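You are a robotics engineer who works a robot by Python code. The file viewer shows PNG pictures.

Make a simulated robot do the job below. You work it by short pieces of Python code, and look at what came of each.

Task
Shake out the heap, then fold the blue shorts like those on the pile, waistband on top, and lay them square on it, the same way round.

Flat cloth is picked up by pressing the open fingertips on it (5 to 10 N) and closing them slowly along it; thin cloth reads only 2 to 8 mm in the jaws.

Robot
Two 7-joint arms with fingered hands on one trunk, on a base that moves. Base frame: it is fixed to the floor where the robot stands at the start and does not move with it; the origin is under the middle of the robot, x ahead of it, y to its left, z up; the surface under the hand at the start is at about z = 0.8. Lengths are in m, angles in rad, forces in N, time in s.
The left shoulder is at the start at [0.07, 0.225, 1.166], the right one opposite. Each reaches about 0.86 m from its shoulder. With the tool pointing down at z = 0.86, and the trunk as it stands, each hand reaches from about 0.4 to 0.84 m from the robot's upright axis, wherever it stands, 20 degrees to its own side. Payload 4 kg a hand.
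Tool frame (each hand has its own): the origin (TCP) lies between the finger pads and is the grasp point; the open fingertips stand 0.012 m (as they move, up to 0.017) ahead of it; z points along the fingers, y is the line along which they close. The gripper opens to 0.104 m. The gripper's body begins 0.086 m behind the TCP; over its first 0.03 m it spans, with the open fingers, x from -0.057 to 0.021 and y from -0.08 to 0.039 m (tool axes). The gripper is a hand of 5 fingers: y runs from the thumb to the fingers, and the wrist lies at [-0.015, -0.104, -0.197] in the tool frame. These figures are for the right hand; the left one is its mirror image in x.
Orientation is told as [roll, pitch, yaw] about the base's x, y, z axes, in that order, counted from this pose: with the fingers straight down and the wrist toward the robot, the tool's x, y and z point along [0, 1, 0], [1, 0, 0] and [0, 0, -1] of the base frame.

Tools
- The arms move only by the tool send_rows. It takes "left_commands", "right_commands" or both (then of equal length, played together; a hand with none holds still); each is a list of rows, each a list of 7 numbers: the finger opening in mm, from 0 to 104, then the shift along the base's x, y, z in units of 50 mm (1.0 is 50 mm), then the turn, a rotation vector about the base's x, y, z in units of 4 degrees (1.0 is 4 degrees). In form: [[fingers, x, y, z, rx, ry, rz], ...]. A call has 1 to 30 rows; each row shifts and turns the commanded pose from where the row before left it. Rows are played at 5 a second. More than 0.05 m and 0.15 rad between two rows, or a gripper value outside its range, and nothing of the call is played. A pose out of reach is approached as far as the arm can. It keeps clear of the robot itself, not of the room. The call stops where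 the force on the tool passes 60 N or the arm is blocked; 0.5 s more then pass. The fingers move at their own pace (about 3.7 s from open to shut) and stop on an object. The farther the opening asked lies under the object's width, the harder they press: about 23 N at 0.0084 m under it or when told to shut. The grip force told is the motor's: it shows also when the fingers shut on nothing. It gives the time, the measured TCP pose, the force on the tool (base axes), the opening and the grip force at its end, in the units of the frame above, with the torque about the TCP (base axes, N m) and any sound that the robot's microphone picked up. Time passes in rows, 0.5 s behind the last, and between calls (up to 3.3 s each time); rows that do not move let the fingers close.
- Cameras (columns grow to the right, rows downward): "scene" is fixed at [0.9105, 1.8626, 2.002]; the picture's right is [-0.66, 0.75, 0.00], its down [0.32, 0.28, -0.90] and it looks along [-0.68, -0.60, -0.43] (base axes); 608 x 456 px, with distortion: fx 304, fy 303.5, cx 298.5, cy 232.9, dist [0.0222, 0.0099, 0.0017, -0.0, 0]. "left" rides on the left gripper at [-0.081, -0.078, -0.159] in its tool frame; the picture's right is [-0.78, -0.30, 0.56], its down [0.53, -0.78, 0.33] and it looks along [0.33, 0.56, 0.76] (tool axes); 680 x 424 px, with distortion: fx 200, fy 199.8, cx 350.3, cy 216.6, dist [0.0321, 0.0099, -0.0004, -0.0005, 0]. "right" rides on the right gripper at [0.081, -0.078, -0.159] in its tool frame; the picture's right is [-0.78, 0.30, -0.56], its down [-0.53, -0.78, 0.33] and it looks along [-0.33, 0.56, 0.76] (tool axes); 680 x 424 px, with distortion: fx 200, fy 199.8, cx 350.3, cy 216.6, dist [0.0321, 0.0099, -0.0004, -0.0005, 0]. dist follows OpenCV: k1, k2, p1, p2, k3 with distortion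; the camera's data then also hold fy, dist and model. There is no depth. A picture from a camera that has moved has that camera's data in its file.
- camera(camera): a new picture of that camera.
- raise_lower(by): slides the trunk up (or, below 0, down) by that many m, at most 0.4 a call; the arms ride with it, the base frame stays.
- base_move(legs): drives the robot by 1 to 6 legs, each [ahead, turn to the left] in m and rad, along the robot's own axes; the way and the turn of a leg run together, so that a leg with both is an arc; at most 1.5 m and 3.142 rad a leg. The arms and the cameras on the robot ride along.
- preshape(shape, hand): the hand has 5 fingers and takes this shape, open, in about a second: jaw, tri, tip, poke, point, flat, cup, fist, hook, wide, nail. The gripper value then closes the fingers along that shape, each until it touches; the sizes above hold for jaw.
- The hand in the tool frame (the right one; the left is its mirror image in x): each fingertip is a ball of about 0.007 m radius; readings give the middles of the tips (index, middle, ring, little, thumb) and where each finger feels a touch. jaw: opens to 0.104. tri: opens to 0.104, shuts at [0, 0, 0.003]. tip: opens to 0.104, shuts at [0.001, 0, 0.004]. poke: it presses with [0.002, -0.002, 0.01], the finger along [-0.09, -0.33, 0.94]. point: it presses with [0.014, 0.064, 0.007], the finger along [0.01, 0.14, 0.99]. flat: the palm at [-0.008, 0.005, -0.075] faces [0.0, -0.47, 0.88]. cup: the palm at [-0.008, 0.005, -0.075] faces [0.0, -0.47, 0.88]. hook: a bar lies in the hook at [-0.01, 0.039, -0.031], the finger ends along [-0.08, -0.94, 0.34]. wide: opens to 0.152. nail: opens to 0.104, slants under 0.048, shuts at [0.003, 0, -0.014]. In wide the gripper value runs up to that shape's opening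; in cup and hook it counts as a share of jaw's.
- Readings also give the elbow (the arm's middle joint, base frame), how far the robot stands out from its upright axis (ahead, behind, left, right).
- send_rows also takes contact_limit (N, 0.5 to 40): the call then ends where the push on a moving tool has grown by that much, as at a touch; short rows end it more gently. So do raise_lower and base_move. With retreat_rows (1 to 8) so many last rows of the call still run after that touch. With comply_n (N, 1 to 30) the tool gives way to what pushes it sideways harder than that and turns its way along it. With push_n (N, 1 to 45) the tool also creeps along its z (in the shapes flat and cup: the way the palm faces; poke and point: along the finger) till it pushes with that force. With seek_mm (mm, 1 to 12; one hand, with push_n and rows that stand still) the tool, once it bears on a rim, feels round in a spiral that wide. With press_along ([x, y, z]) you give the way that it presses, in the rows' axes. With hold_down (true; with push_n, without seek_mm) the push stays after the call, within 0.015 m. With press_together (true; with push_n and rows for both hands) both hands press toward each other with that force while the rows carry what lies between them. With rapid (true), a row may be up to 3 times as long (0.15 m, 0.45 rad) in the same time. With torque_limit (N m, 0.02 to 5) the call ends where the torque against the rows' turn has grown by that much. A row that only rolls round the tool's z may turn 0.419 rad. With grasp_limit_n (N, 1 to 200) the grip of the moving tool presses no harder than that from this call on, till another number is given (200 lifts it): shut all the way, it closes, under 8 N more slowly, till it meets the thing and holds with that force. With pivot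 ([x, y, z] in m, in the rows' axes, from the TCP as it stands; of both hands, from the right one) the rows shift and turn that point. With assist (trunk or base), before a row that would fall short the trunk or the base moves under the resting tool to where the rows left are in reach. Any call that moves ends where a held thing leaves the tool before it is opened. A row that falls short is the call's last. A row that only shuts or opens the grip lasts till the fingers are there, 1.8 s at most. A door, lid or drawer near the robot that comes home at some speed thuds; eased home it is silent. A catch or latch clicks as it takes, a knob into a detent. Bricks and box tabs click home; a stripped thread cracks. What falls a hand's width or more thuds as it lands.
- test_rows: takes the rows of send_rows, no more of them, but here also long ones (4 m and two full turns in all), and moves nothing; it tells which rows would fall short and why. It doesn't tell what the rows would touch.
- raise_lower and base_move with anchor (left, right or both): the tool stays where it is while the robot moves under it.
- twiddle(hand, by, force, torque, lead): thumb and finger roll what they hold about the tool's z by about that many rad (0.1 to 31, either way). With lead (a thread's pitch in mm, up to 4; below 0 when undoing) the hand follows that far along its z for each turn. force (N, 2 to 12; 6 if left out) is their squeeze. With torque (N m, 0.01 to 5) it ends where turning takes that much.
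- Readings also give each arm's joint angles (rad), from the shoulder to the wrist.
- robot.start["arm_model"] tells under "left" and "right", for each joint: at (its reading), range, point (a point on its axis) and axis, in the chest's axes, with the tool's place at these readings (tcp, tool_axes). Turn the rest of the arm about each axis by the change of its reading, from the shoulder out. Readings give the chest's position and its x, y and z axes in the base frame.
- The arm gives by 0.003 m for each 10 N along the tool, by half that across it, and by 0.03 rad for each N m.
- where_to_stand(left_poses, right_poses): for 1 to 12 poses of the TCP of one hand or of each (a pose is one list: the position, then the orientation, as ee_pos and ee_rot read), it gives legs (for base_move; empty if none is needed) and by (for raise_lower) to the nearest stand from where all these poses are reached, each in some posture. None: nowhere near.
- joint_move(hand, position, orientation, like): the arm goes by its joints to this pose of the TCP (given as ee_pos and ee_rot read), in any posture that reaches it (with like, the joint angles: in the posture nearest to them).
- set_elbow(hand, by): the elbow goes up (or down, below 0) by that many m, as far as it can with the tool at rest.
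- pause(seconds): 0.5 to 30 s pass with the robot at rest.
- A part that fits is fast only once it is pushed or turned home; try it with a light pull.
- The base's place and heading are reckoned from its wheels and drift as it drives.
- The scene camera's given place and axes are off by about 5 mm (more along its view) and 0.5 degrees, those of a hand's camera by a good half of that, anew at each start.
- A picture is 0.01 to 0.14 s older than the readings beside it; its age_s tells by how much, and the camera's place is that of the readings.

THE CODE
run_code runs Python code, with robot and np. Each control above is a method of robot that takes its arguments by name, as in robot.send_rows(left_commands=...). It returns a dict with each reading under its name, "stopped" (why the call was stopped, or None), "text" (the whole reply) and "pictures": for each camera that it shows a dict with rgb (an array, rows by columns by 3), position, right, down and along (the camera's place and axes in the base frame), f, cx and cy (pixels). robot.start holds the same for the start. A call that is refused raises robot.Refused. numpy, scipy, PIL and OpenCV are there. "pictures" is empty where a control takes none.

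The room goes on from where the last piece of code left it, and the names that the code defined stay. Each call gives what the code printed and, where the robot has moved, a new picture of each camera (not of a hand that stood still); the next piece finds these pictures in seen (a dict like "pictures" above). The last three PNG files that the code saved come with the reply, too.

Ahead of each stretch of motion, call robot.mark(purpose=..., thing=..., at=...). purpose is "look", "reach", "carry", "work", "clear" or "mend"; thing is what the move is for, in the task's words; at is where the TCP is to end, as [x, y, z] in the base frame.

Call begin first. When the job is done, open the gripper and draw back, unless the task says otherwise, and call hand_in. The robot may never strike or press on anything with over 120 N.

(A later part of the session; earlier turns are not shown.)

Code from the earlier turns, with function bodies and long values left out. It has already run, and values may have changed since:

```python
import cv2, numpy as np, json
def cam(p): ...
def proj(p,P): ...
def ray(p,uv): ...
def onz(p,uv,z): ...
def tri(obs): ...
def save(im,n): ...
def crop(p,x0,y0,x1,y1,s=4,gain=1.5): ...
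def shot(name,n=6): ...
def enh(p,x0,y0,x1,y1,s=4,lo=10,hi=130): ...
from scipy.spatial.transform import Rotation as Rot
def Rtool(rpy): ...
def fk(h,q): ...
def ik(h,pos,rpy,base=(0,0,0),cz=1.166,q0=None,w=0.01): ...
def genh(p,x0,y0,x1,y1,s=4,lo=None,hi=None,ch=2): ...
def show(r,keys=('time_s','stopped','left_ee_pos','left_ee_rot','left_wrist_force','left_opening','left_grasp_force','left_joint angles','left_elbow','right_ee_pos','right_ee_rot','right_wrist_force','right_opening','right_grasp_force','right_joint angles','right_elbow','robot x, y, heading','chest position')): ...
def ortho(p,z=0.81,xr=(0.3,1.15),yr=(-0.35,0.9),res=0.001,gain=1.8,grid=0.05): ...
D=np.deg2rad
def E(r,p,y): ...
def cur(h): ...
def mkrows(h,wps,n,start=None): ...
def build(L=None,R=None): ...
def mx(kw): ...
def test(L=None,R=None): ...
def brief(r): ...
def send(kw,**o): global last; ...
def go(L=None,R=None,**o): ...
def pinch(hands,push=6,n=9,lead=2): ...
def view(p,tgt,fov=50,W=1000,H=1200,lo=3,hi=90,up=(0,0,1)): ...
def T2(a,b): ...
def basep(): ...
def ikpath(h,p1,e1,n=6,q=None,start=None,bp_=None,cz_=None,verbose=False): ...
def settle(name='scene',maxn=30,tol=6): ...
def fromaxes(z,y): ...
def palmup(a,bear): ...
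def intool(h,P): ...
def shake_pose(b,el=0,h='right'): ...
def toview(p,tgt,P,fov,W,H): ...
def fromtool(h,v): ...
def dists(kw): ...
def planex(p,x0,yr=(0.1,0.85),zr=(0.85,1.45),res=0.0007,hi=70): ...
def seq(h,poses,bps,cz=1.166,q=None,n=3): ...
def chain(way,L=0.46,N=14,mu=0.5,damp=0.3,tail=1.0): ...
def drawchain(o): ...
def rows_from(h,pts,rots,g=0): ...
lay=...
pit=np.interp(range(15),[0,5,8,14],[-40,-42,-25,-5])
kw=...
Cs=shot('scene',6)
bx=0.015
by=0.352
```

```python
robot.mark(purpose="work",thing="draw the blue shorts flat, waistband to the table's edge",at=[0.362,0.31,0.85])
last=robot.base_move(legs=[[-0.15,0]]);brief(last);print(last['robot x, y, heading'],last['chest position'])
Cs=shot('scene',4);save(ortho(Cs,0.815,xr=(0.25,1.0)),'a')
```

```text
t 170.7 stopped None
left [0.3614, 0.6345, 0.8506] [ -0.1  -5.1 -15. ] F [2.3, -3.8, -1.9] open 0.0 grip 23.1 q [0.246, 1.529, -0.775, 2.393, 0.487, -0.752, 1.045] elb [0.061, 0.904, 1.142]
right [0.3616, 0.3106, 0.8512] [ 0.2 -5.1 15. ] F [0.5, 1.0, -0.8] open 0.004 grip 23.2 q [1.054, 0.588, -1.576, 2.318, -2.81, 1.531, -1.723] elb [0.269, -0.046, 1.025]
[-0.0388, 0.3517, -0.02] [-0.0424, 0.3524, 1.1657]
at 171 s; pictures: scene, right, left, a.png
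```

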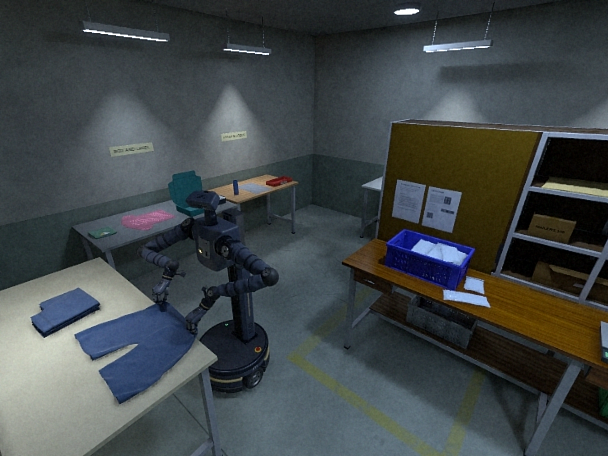

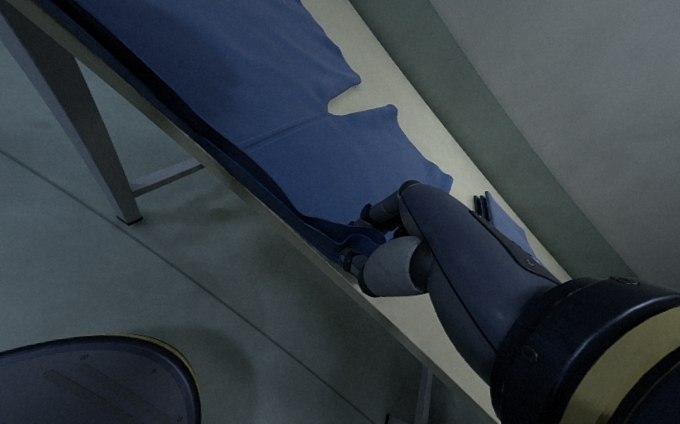

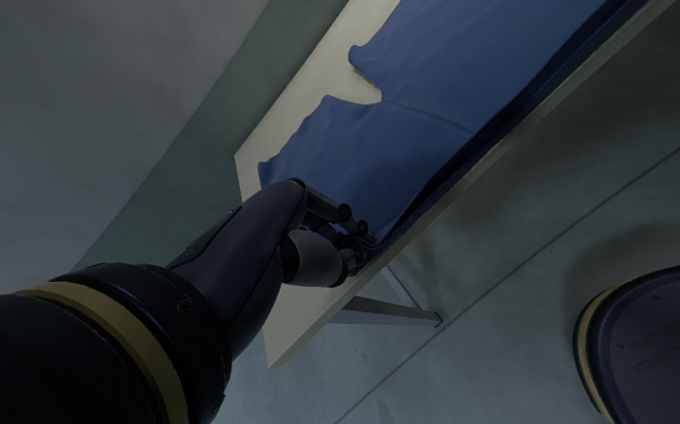

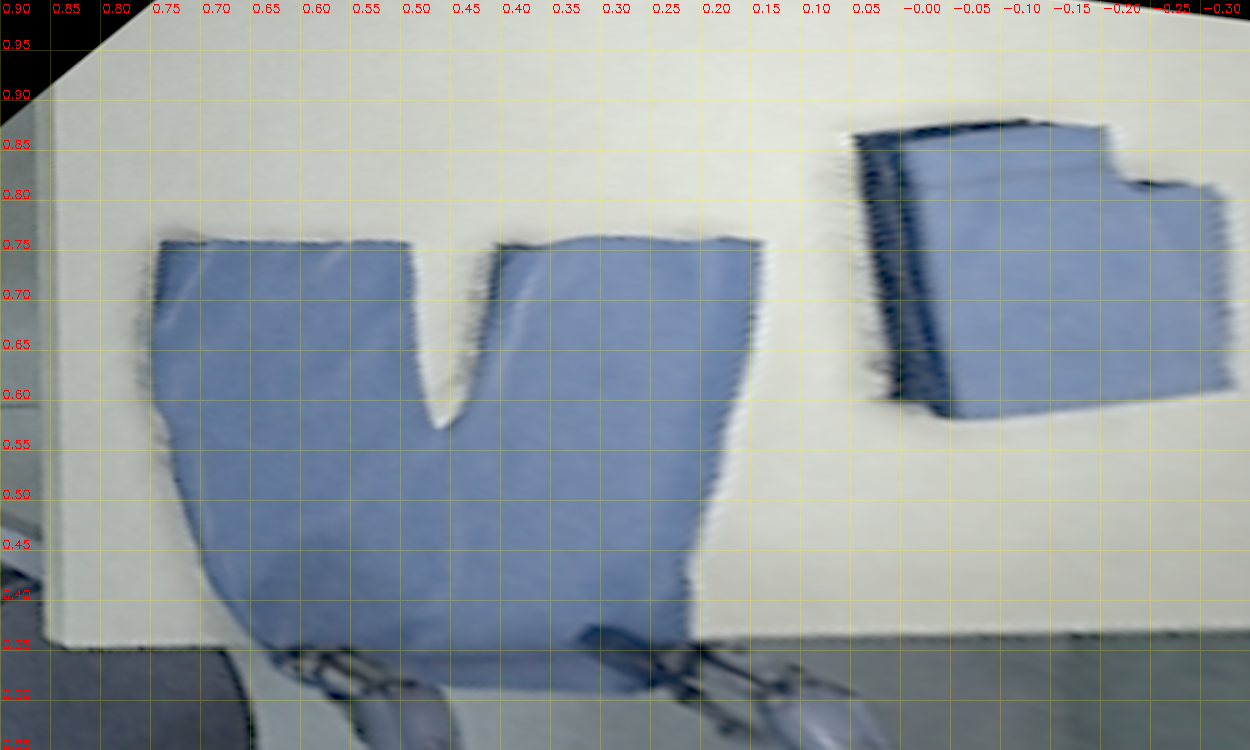

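```python
Cl=shot('left',6);Cr=shot('right',6)
save(enh(Cl,220,0,560,300,4,3,110),'a');save(enh(Cr,150,0,540,320,3.5,3,110),'b')
print('crotch',tri([(Cl,(381,99)),(Cr,(328,110))]))
print('center waist',tri([(Cl,(474,135)),(Cr,(240,147))]))
for z in (0.80,0.804):
    print(z,'edge',onz(Cl,[(266,354),(600,49)],z),onz(Cr,[(470,404),(100,72)],z))
```

```text
crotch (array([0.5712, 0.4622, 0.8126]), [np.float64(0.00012427275838360668), np.float64(0.00012427275838369482)])
center waist (array([0.3939, 0.4644, 0.808 ]), [np.float64(0.0008106818095171597), np.float64(0.0008106818095171363)])
0.8 edge [[0.3829 0.8305 0.8   ]
 [0.372  0.3605 0.8   ]] [[0.3665 0.0413 0.8   ]
 [0.357  0.5655 0.8   ]]
0.804 edge [[0.3804 0.8256 0.804 ]
 [0.3697 0.3649 0.804 ]] [[0.3642 0.0477 0.804 ]
 [0.355  0.5616 0.804 ]]
at 171 s; pictures: a.png, b.png
```

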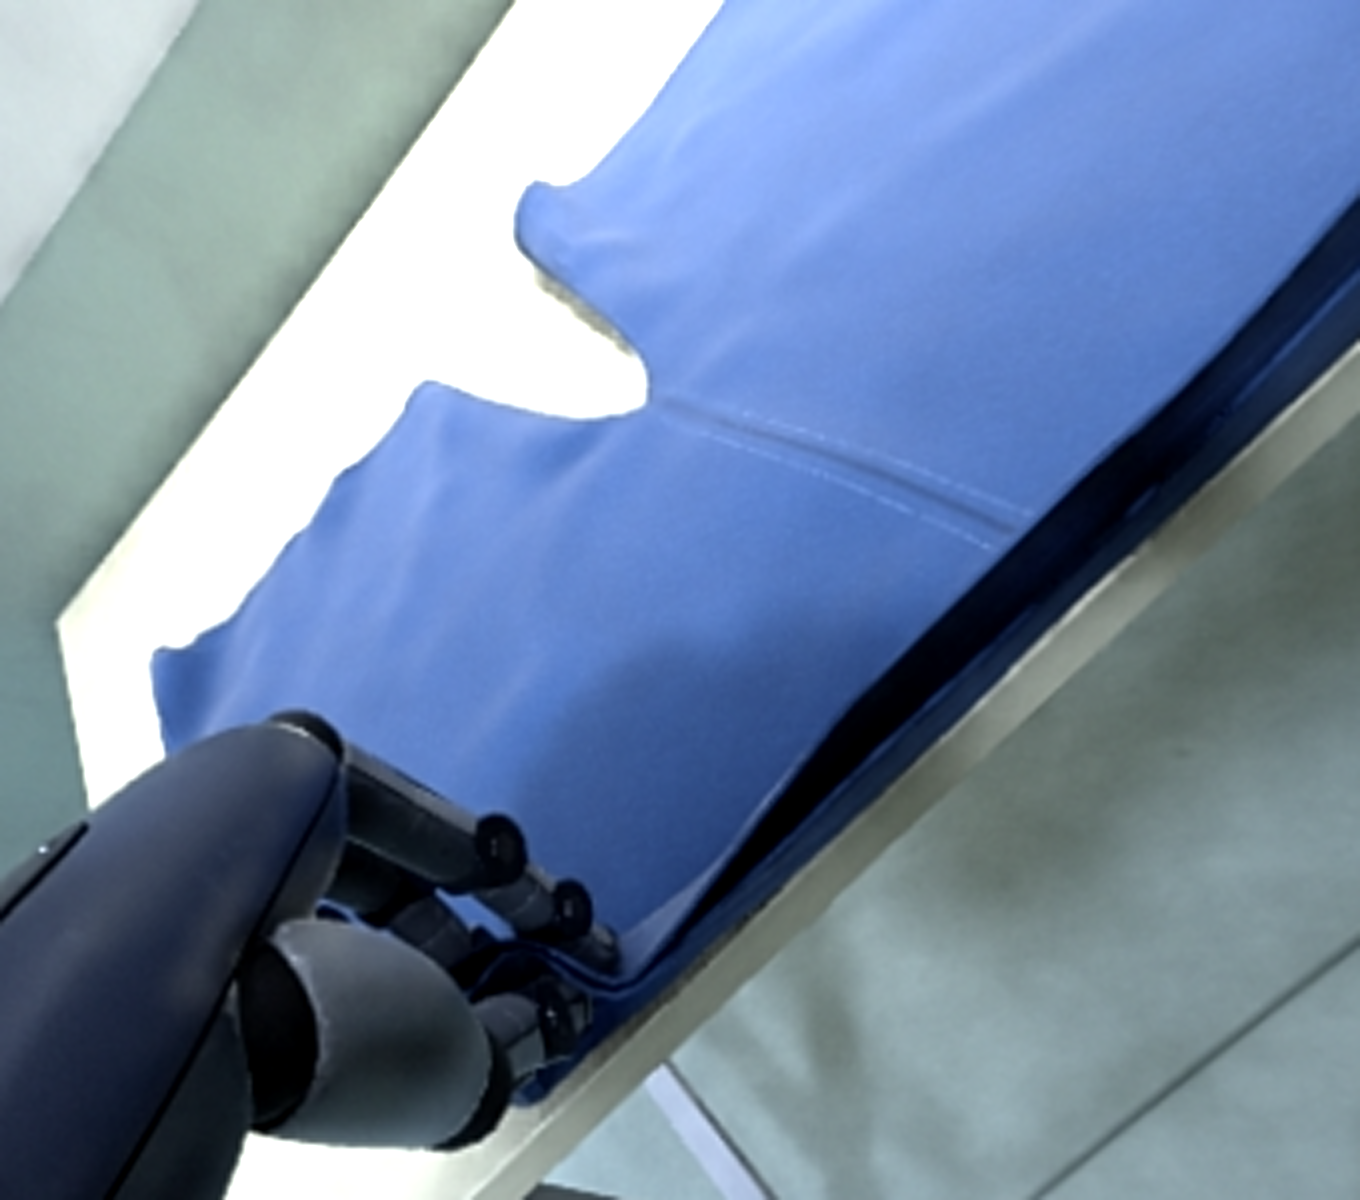

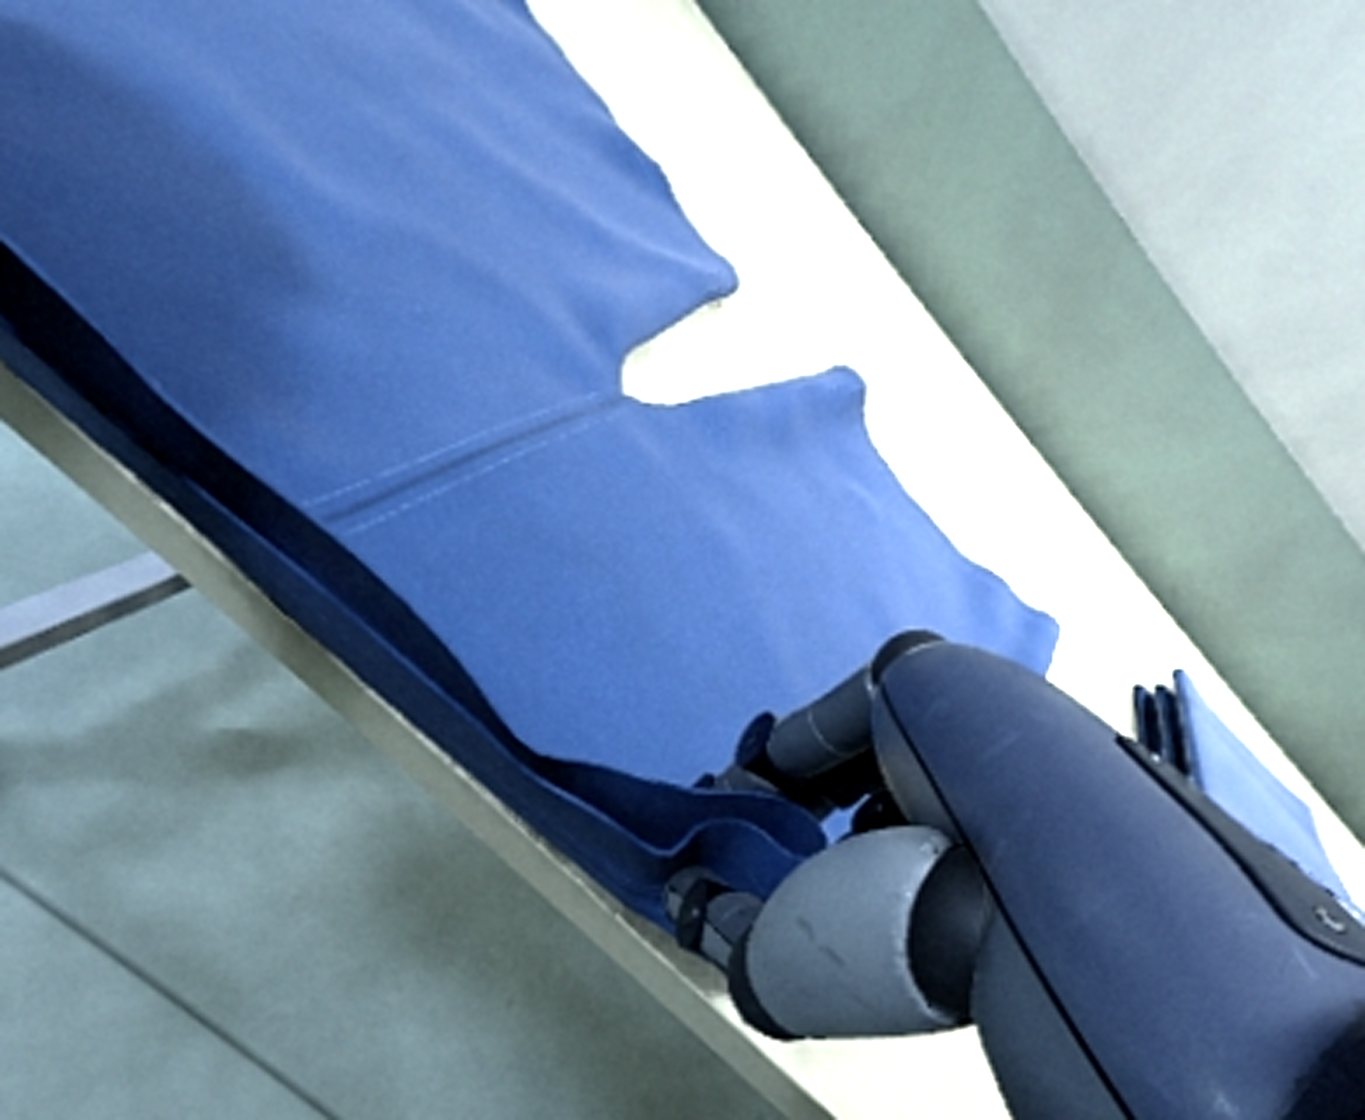

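```python
print('edge',onz(Cl,[(560,85),(350,279),(268,364)],0.80),onz(Cr,[(150,104),(150+720/3.5,995/3.5)],0.80))
for pr,yr in ((-5,15),(-20,15),(-30,0),(-20,-10)):
    print(pr,yr)
    test([(6,(0.348,0.634,0.822),E(0,-30,-20),0)],[(6,(0.348,0.311,0.822),E(0,pr,yr),0),(10,(0.335,0.305,0.83),None,40),(16,(0.33,0.26,0.95),E(0,-5,15),50)])
```

```text
edge [[0.3722 0.3944 0.8   ]
 [0.3754 0.6726 0.8   ]
 [0.3703 0.8292 0.8   ]] [[0.3655 0.5334 0.8   ]
 [0.3751 0.2635 0.8   ]]
-5 15
{'left_commands': (np.float64(0.007), np.float64(0.074)), 'right_commands': (np.float64(0.027), np.float64(0.001))}
right hand would fall short: row 14, 15, 16 (row 14: joint 4 at its end (1 is at the shoulder); short by 0.018 m and 0.0 rad; the last pose is in reach with the trunk moved by 0.1 m; with assist the robot looks for a place from which the rows are in reach)
left fingertips at the last pose, as now bent (base frame): [[0.353, 0.616, 0.82], [0.357, 0.643, 0.82], [0.359, 0.66, 0.821], [0.36, 0.675, 0.832], [0.348, 0.629, 0.819]]
right fingertips at the last pose, as now bent (base frame): [[0.344, 0.269, 0.946], [0.344, 0.252, 0.946], [0.343, 0.235, 0.95], [0.347, 0.22, 0.962], [0.332, 0.261, 0.949]]
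-20 15
{'left_commands': (np.float64(0.007), np.float64(0.074)), 'right_commands': (np.float64(0.027), np.float64(0.044))}
right hand would fall short: row 4, 5, 6, 14 (row 4: joint 3, 5 at its end (1 is at the shoulder); short by 0.004 m and 0.017 rad; the last pose is in reach with the trunk moved by 0.1 m; with assist the robot looks for a place from which the rows are in reach)
left fingertips at the last pose, as now bent (base frame): [[0.353, 0.616, 0.82], [0.357, 0.643, 0.82], [0.359, 0.66, 0.821], [0.36, 0.675, 0.832], [0.348, 0.629, 0.819]]
right fingertips at the last pose, as now bent (base frame): [[0.344, 0.269, 0.946], [0.344, 0.252, 0.946], [0.343, 0.235, 0.95], [0.347, 0.22, 0.962], [0.332, 0.261, 0.949]]
-30 0
{'left_commands': (np.float64(0.007), np.float64(0.074)), 'right_commands': (np.float64(0.027), np.float64(0.085))}
right hand would fall short: row 13, 14, 15, 16 (row 13: joint 4 at its end (1 is at the shoulder); short by 0.011 m and 0.035 rad; the last pose is in reach with the trunk moved by 0.1 m; with assist the robot looks for a place from which the rows are in reach)
left fingertips at the last pose, as now bent (base frame): [[0.353, 0.616, 0.82], [0.357, 0.643, 0.82], [0.359, 0.66, 0.821], [0.36, 0.675, 0.832], [0.348, 0.629, 0.819]]
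right fingertips at the last pose, as now bent (base frame): [[0.344, 0.269, 0.946], [0.344, 0.252, 0.946], [0.343, 0.235, 0.95], [0.347, 0.22, 0.962], [0.332, 0.261, 0.949]]
-20 -10
{'left_commands': (np.float64(0.007), np.float64(0.074)), 'right_commands': (np.float64(0.027), np.float64(0.085))}
right hand would fall short: row 14, 15, 16 (row 14: joint 4 at its end (1 is at the shoulder); short by 0.024 m and 0.07 rad; the last pose is in reach with the trunk moved by 0.1 m; with assist the robot looks for a place from which the rows are in reach)
left fingertips at the last pose, as now bent (base frame): [[0.353, 0.616, 0.82], [0.357, 0.643, 0.82], [0.359, 0.66, 0.821], [0.36, 0.675, 0.832], [0.348, 0.629, 0.819]]
right fingertips at the last pose, as now bent (base frame): [[0.344, 0.269, 0.946], [0.344, 0.252, 0.946], [0.343, 0.235, 0.95], [0.347, 0.22, 0.962], [0.332, 0.261, 0.949]]
at 171 s; pictures: scene
```

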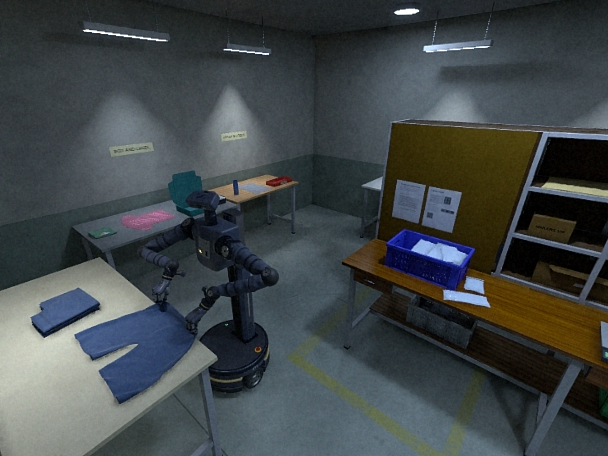

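```python
Lw=[(6,(0.348,0.634,0.820),E(0,-30,-20),0)]
Rw=[(6,(0.348,0.311,0.820),E(0,-28,0),0),(12,(0.332,0.303,0.828),None,50),(16,(0.345,0.285,0.89),E(0,-18,5),56),(22,(0.47,0.25,1.0),E(0,-15,15),56)]
test(Lw,Rw)
robot.mark(purpose="clear",thing="right waistband corner of the blue shorts",at=[0.47,0.25,1.0])
go(Lw,Rw)
Cs=shot('scene',4);save(ortho(Cs,0.81,xr=(0.25,1.0)),'a')
```

```text
{'left_commands': (np.float64(0.007), np.float64(0.074)), 'right_commands': (np.float64(0.035), np.float64(0.08))}
every row is in reach
left fingertips at the last pose, as now bent (base frame): [[0.353, 0.616, 0.818], [0.357, 0.643, 0.818], [0.359, 0.66, 0.819], [0.36, 0.675, 0.83], [0.348, 0.629, 0.817]]
right fingertips at the last pose, as now bent (base frame): [[0.484, 0.26, 0.998], [0.484, 0.242, 0.998], [0.483, 0.225, 1.001], [0.485, 0.209, 1.013], [0.472, 0.251, 1.0]]
t 175.7 stopped None
left [0.3494, 0.6338, 0.8195] [  0.2 -29.9 -20. ] F [2.1, -0.5, 0.7] open 0.0 grip 23.4 q [0.031, 1.566, -1.047, 2.292, -1.052, -0.661, 2.182] elb [0.051, 0.905, 1.147]
right [0.4713, 0.2498, 0.9998] [  0.1 -14.7  14.8] F [-2.2, -0.9, -0.9] open 0.0554 grip 0.0 q [2.121, 0.684, -2.192, 2.25, -2.426, 0.948, -1.457] elb [0.253, -0.075, 1.295]
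   left joints allow a turn about the tool's z of: [0.524, -2.269]
   right joints allow a turn about the tool's z of: [5.236, -0.698]
at 176 s; pictures: scene, right, left, a.png
```

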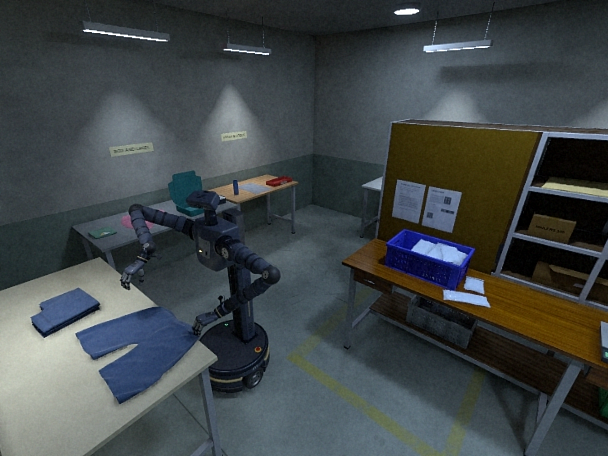

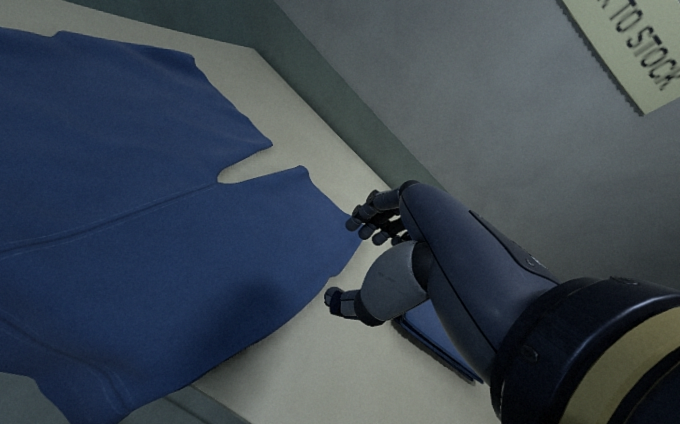

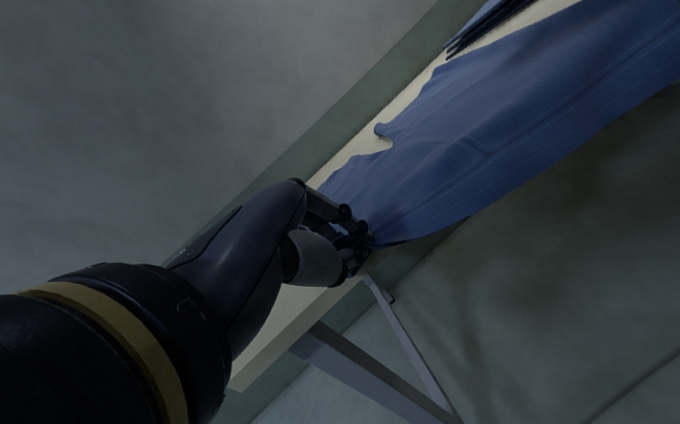

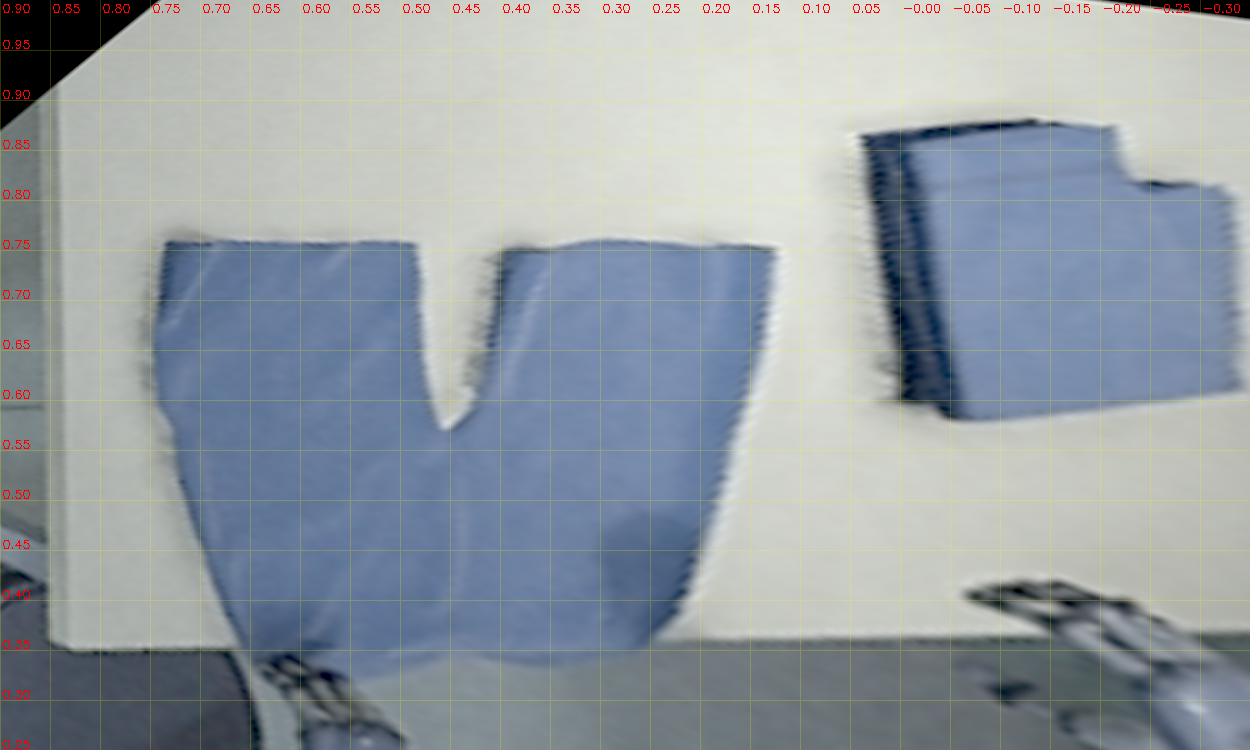

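```python
Cr=shot('right',8);Cl=shot('left',6);FL_R=Cr
save(ortho(Cr,0.808,xr=(0.28,0.85),yr=(0.05,0.85),res=0.0006),'a');save(enh(Cr,0,200,400,424,3.5,3,90),'b');save(enh(Cl,300,0,680,300,3.5,3,90),'c')
```

```text
at 176 s; pictures: a.png, b.png, c.png
```

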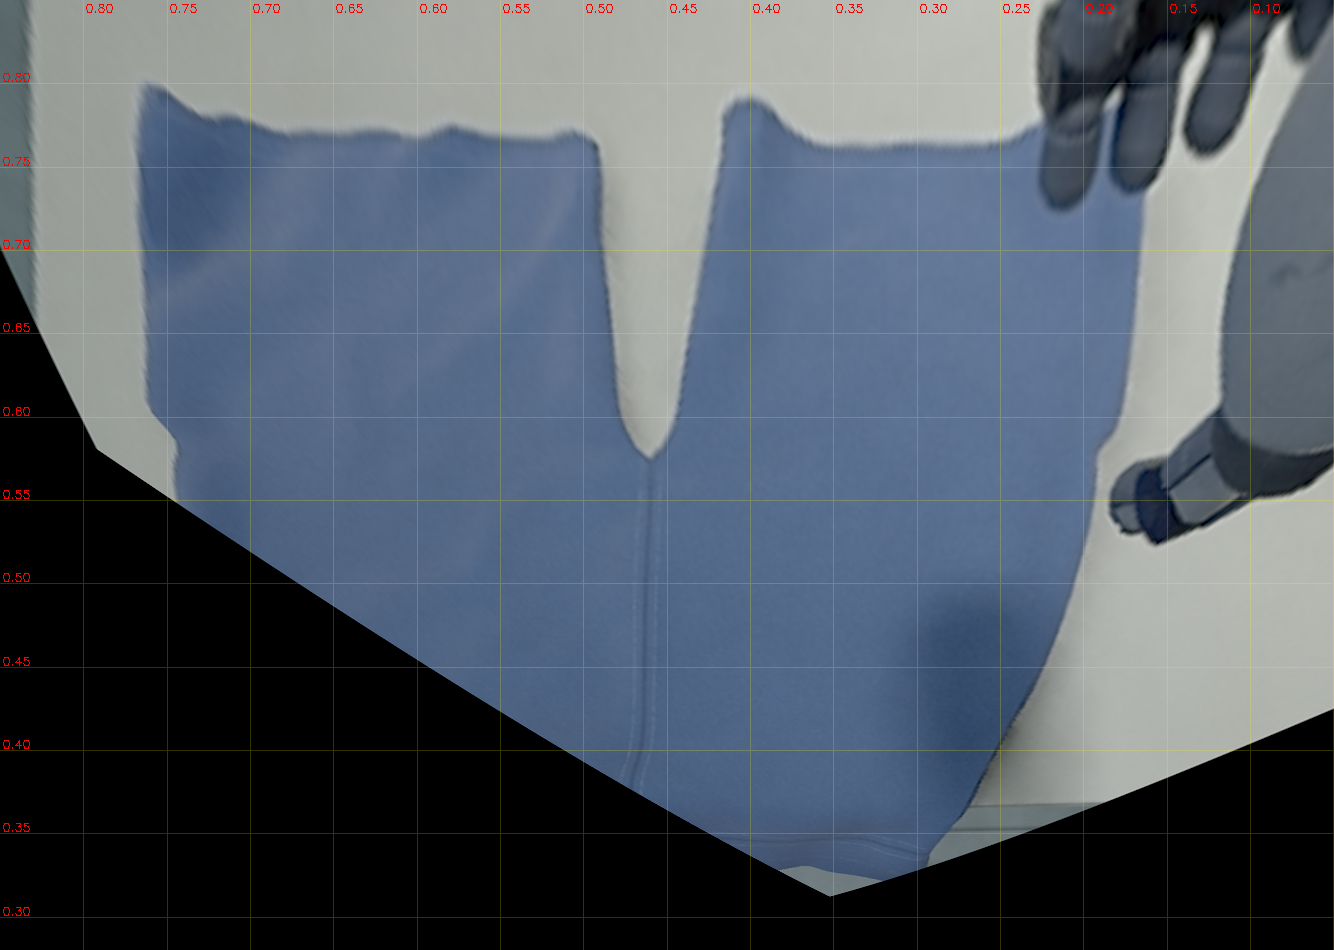

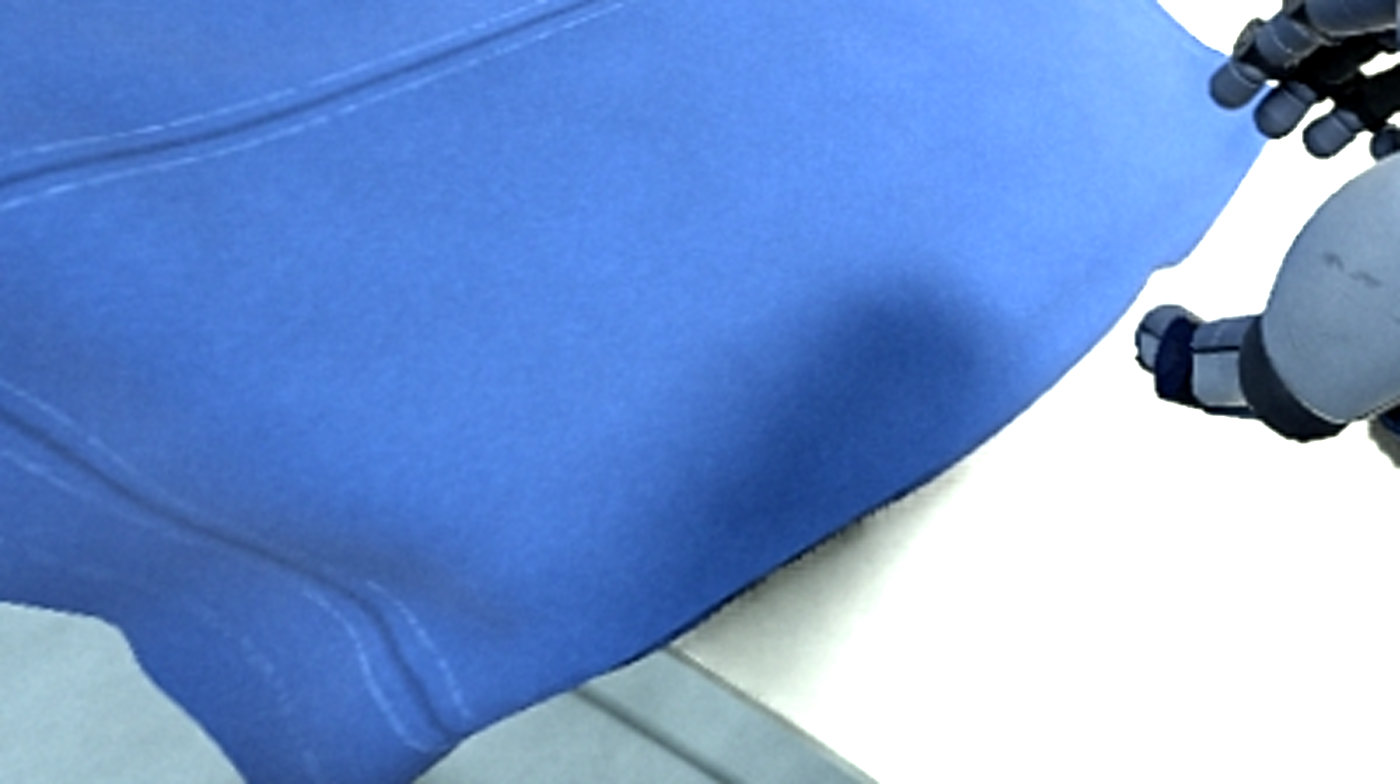

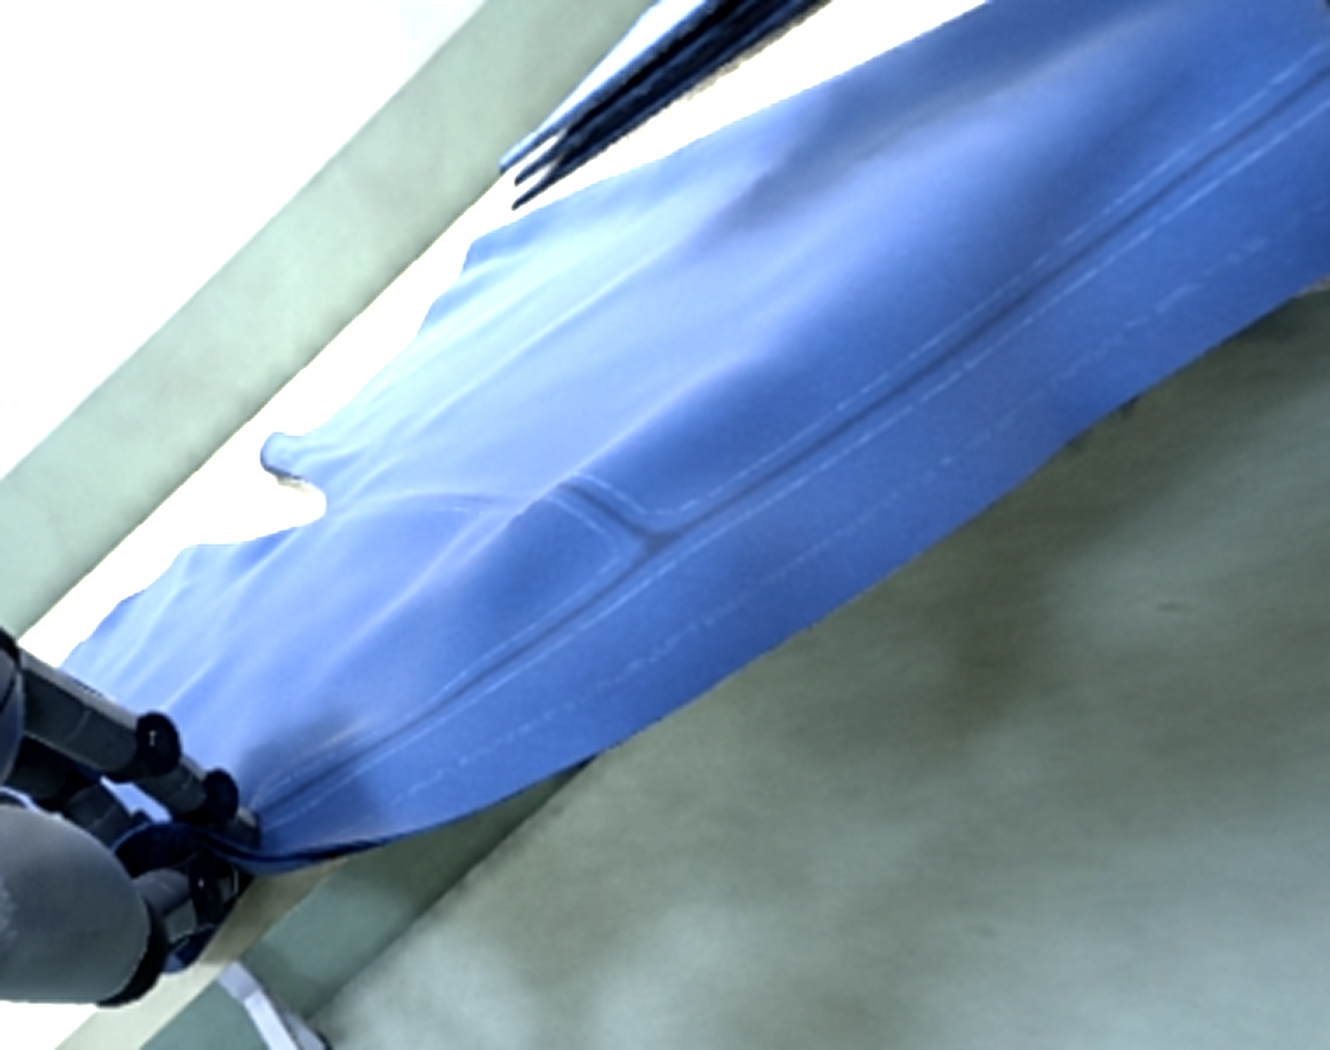

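```python
b,c=basep()
tp=[0.653,-0.01,0.98];tr=D([0,-5,15.5])
q,e=ik('right',tp,tr,b,c,[1.2,0.7,-0.85,1.0,1.16,-1.1,-0.2]);print(q,e)
robot.mark(purpose="reach",thing="outer hem corner of the left leg of the blue shorts",at=[0.735,0.72,0.98])
try:
    last=robot.joint_move(hand='right',position=tp,orientation=[float(v) for v in tr],like=[float(v) for v in q]);brief(last)
except robot.Refused as ex: print(ex)
```

```text
[ 1.1604  0.8039 -0.8188  1.226   1.1684 -1.1417 -0.0454] 2.7995294100667744e-06
t 181.2 stopped None
left [0.3493, 0.6338, 0.8196] [  0.2 -29.9 -20. ] F [2.3, -0.9, 1.3] open 0.0 grip 23.2 q [0.031, 1.566, -1.047, 2.292, -1.052, -0.661, 2.182] elb [0.051, 0.905, 1.147]
right [0.6531, -0.0095, 0.98] [ 0.1 -4.9 15.6] F [0.4, -2.7, -0.9] open 0.0554 grip 0.0 q [1.161, 0.799, -0.813, 1.222, 1.168, -1.147, -0.051] elb [0.246, -0.105, 1.082]
at 181 s; pictures: scene, right
```

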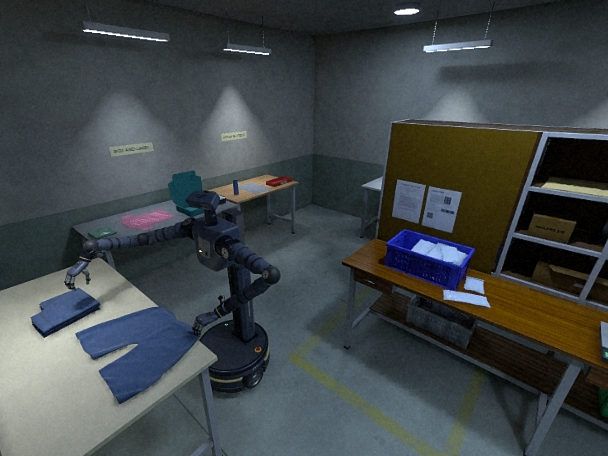

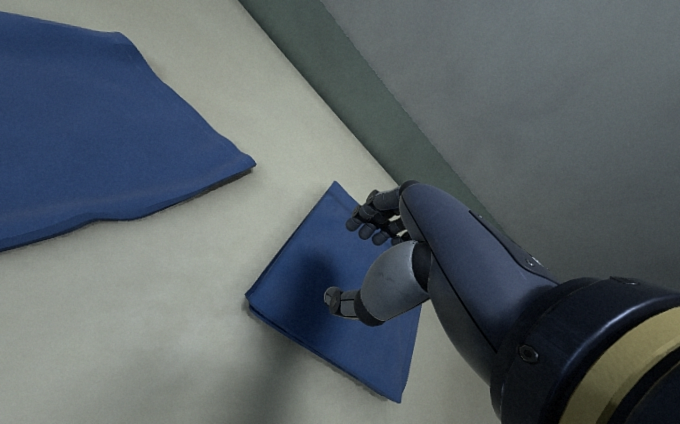

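```python
PR=shot('right',10)
save(enh(PR,220,160,440,424,4.5,3,90),'a');save(ortho(PR,0.845,xr=(0.5,0.95),yr=(-0.35,0.3),res=0.0005),'b')
save(genh(PR,0,0,300,270,4),'c')
```

```text
at 181 s; pictures: a.png, b.png, c.png
```

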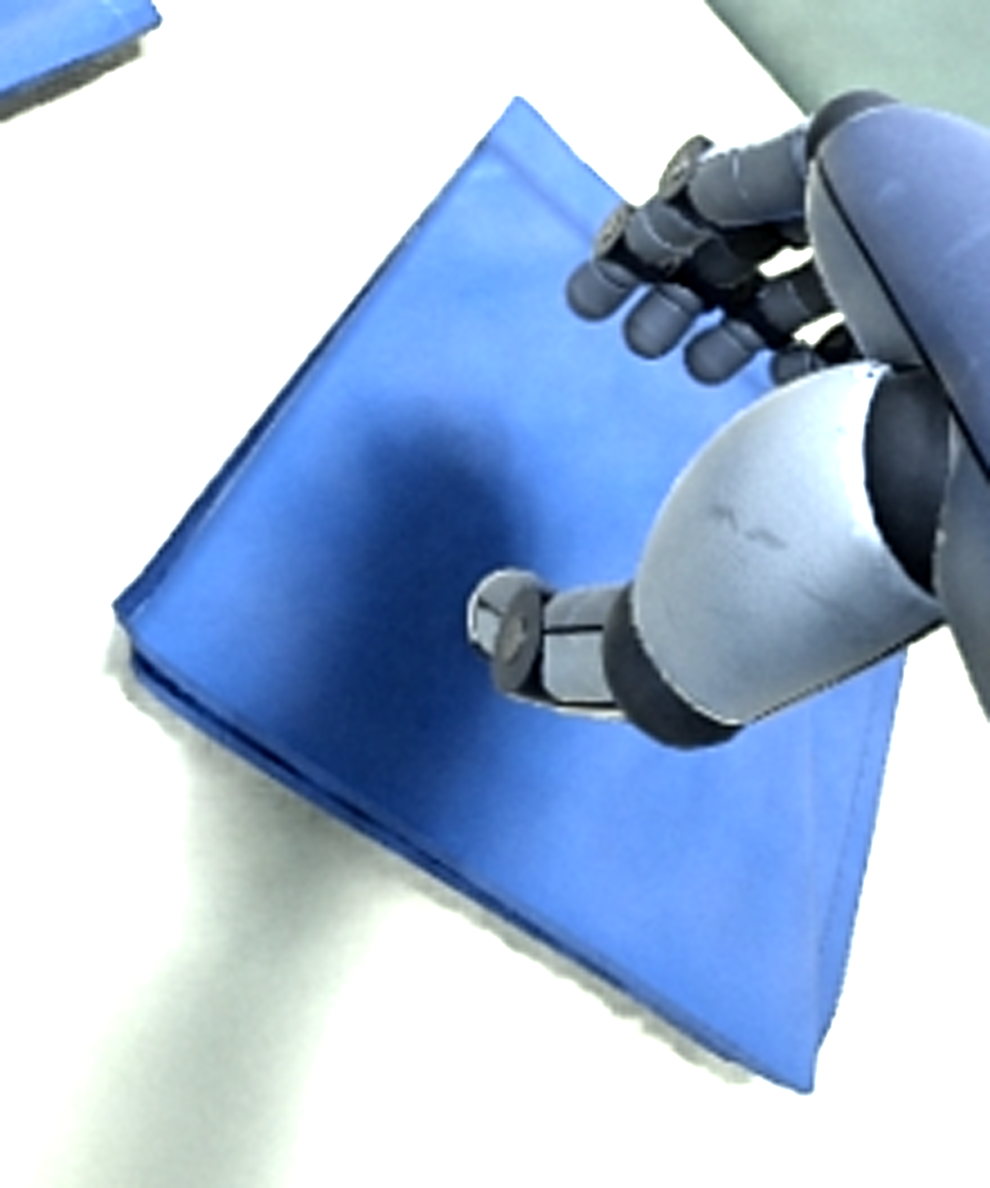

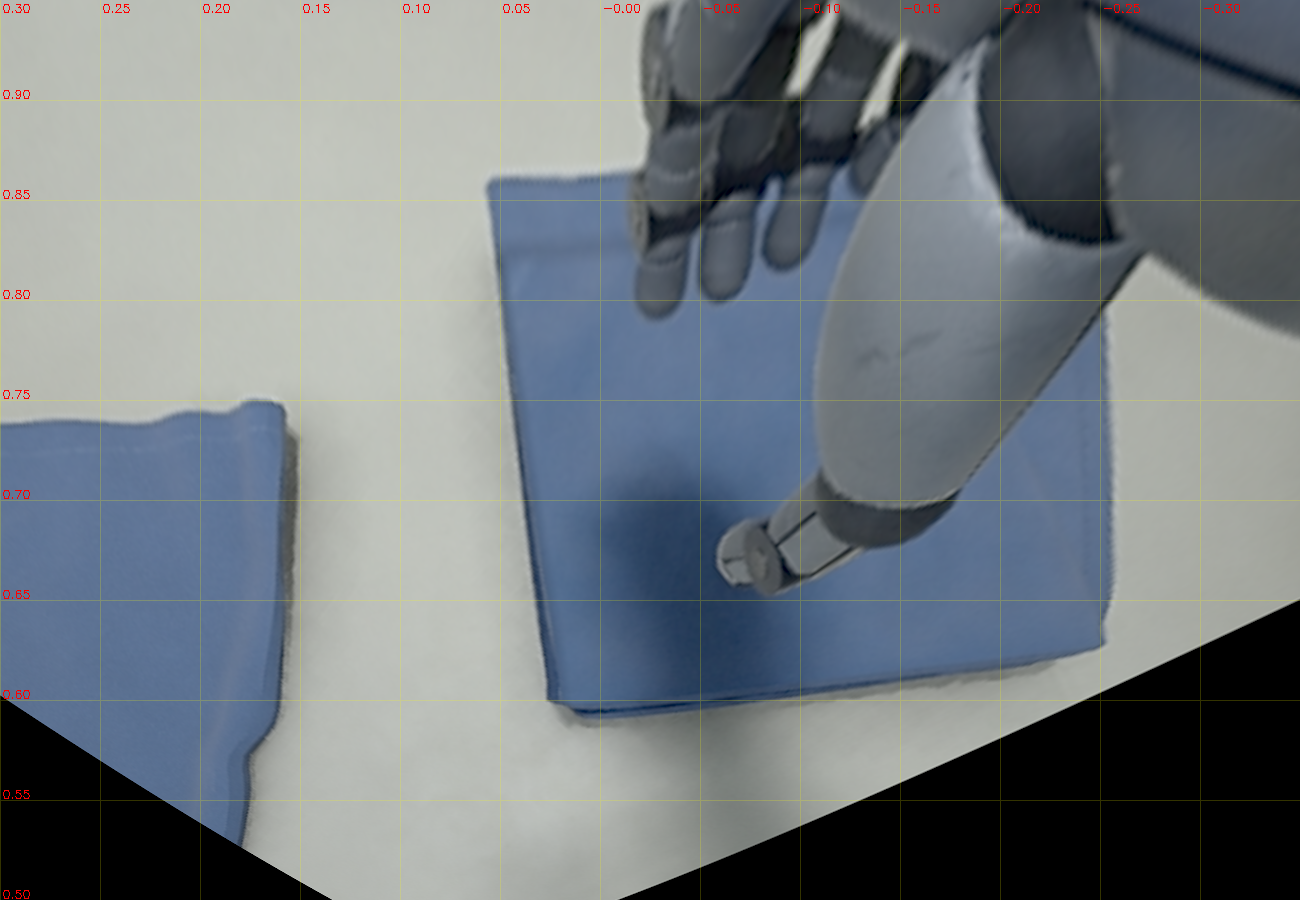

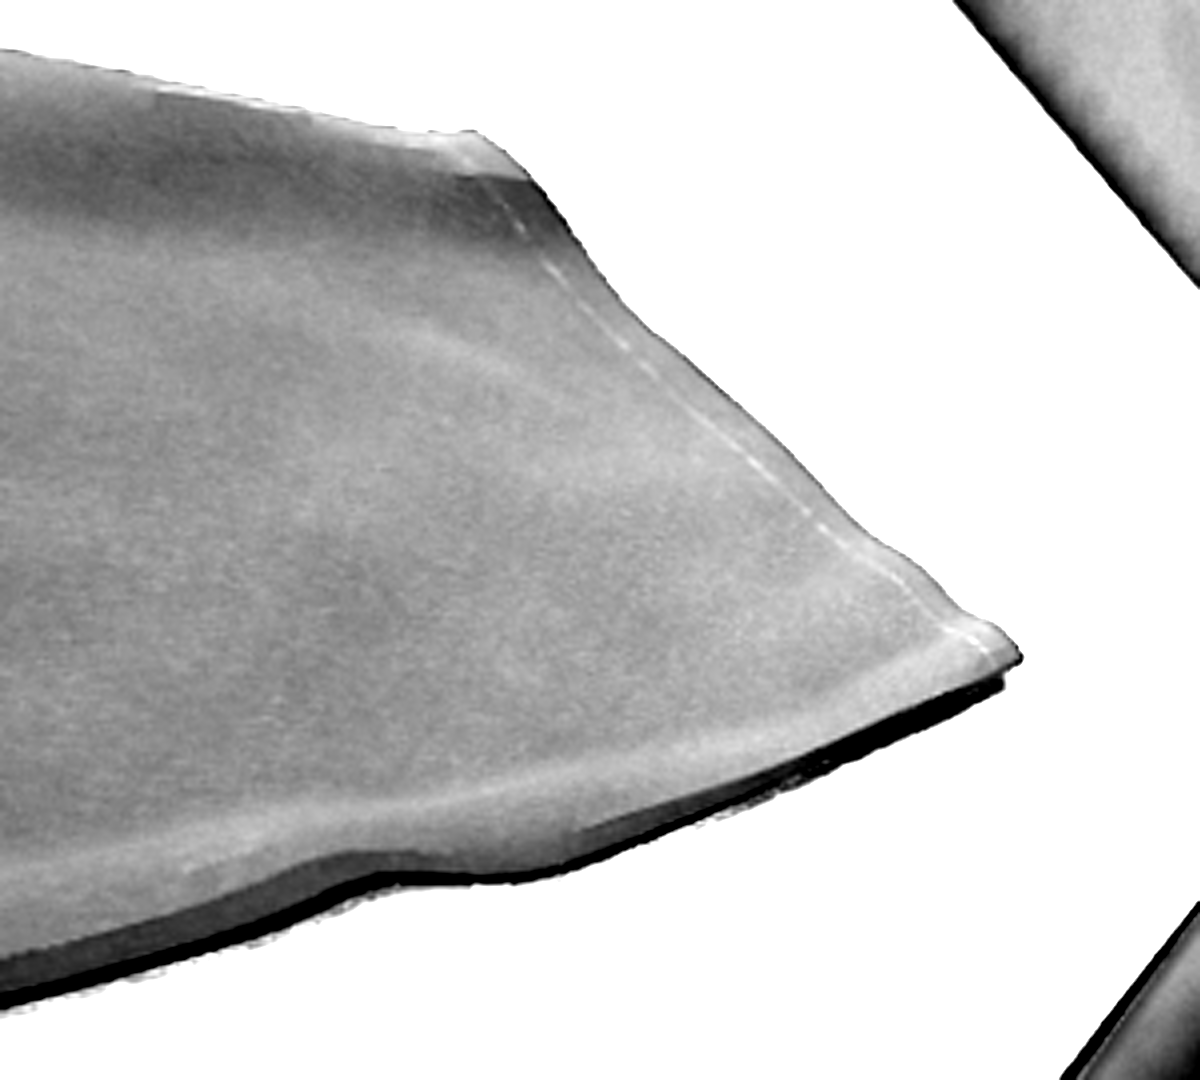

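```python
print('R hem corner',onz(PR,[(255,164)],0.815))
robot.mark(purpose="reach",thing="outer hem corner of the left leg of the blue shorts",at=[0.735,0.72,0.98])
last=robot.base_move(legs=[[0.08,0.35],[0,0.6]],anchor='left');brief(last);print(last['robot x, y, heading'],last['chest position'])
```

```text
R hem corner [[0.7676 0.1715 0.815 ]]
t 189.8 stopped None
left [0.3575, 0.6236, 0.8195] [  0.2 -29.8 -22. ] F [0.2, 1.1, -2.1] open 0.0 grip 23.8 q [1.07, 0.597, -1.761, 1.96, 0.117, -0.25, 0.937] elb [-0.07, 0.858, 1.026]
right [0.7495, 0.6913, 0.9796] [ 0.2 -4.9 67.9] F [0.7, 0.6, 0.7] open 0.0554 grip 0.1 q [1.152, 0.792, -0.792, 1.218, 1.159, -1.155, -0.058] elb [0.575, 0.312, 1.0801]
[0.0398, 0.3645, 0.896] [0.0386, 0.3637, 1.1656]
at 190 s; pictures: scene, right, left
```

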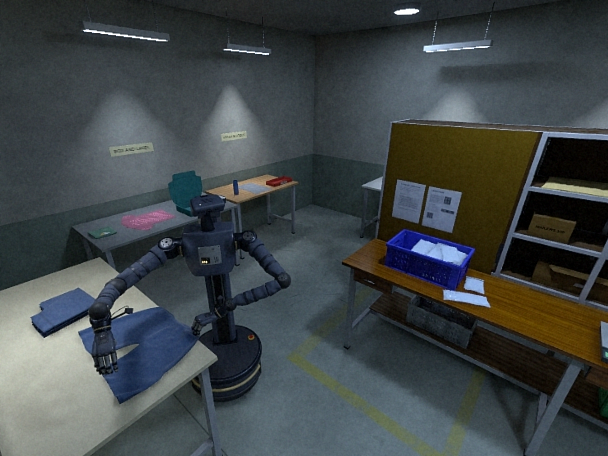

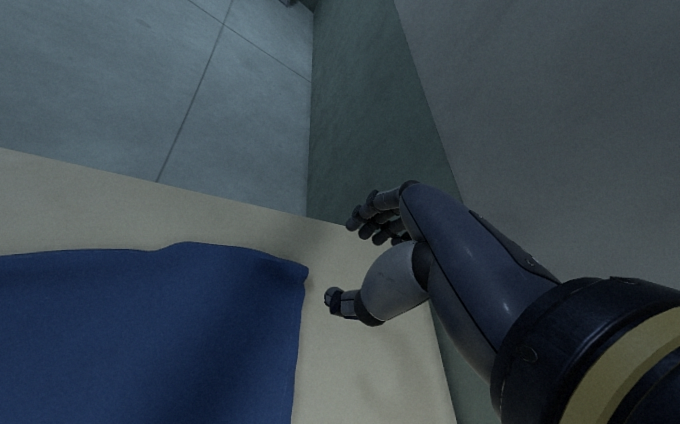

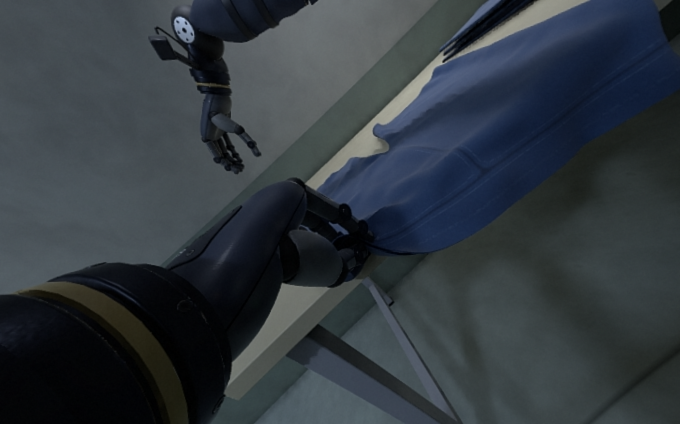

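```python
Cr=shot('right',8);Cl=shot('left',4)
save(ortho(Cr,0.812,xr=(0.45,0.9),yr=(0.45,0.9),res=0.0004,grid=0.025),'a');save(enh(Cr,130,200,400,400,5,3,90),'b')
print('table left edge',onz(Cr,[(0,148),(150,181),(340,225)],0.80))
print('near edge',onz(Cl,[(228,386),(330,289)],0.80))
def rot2(P,a,c=(0.04,0.364)):
    P=np.array(P,float);o=np.r_[c,0];return Rot.from_euler('z',a).apply(P-o)+o
FL2=dict(FL_R);a=D(-2.0);FL2['position']=rot2(FL_R['position'],a)
for k in ('right','down','along'): FL2[k]=Rot.from_euler('z',a).apply(np.array(FL_R[k]))
print('corner',tri([(FL2,(193,55)),(Cr,(307,268))]))
print('notch',tri([(FL2,(60,31)),(Cr,(183,242))]))
```

```text
table left edge [[0.4663 0.8194 0.8   ]
 [0.5627 0.82   0.8   ]
 [0.8618 0.8181 0.8   ]]
near edge [[0.3726 0.8094 0.8   ]
 [0.37   0.6684 0.8   ]]
corner (array([0.7798, 0.7082, 0.8296]), [np.float64(0.00618520995461105), np.float64(0.006185209954611276)])
notch (array([0.6156, 0.7379, 0.8099]), [np.float64(0.00107450327229268), np.float64(0.0010745032722927817)])
at 190 s; pictures: a.png, b.png
```

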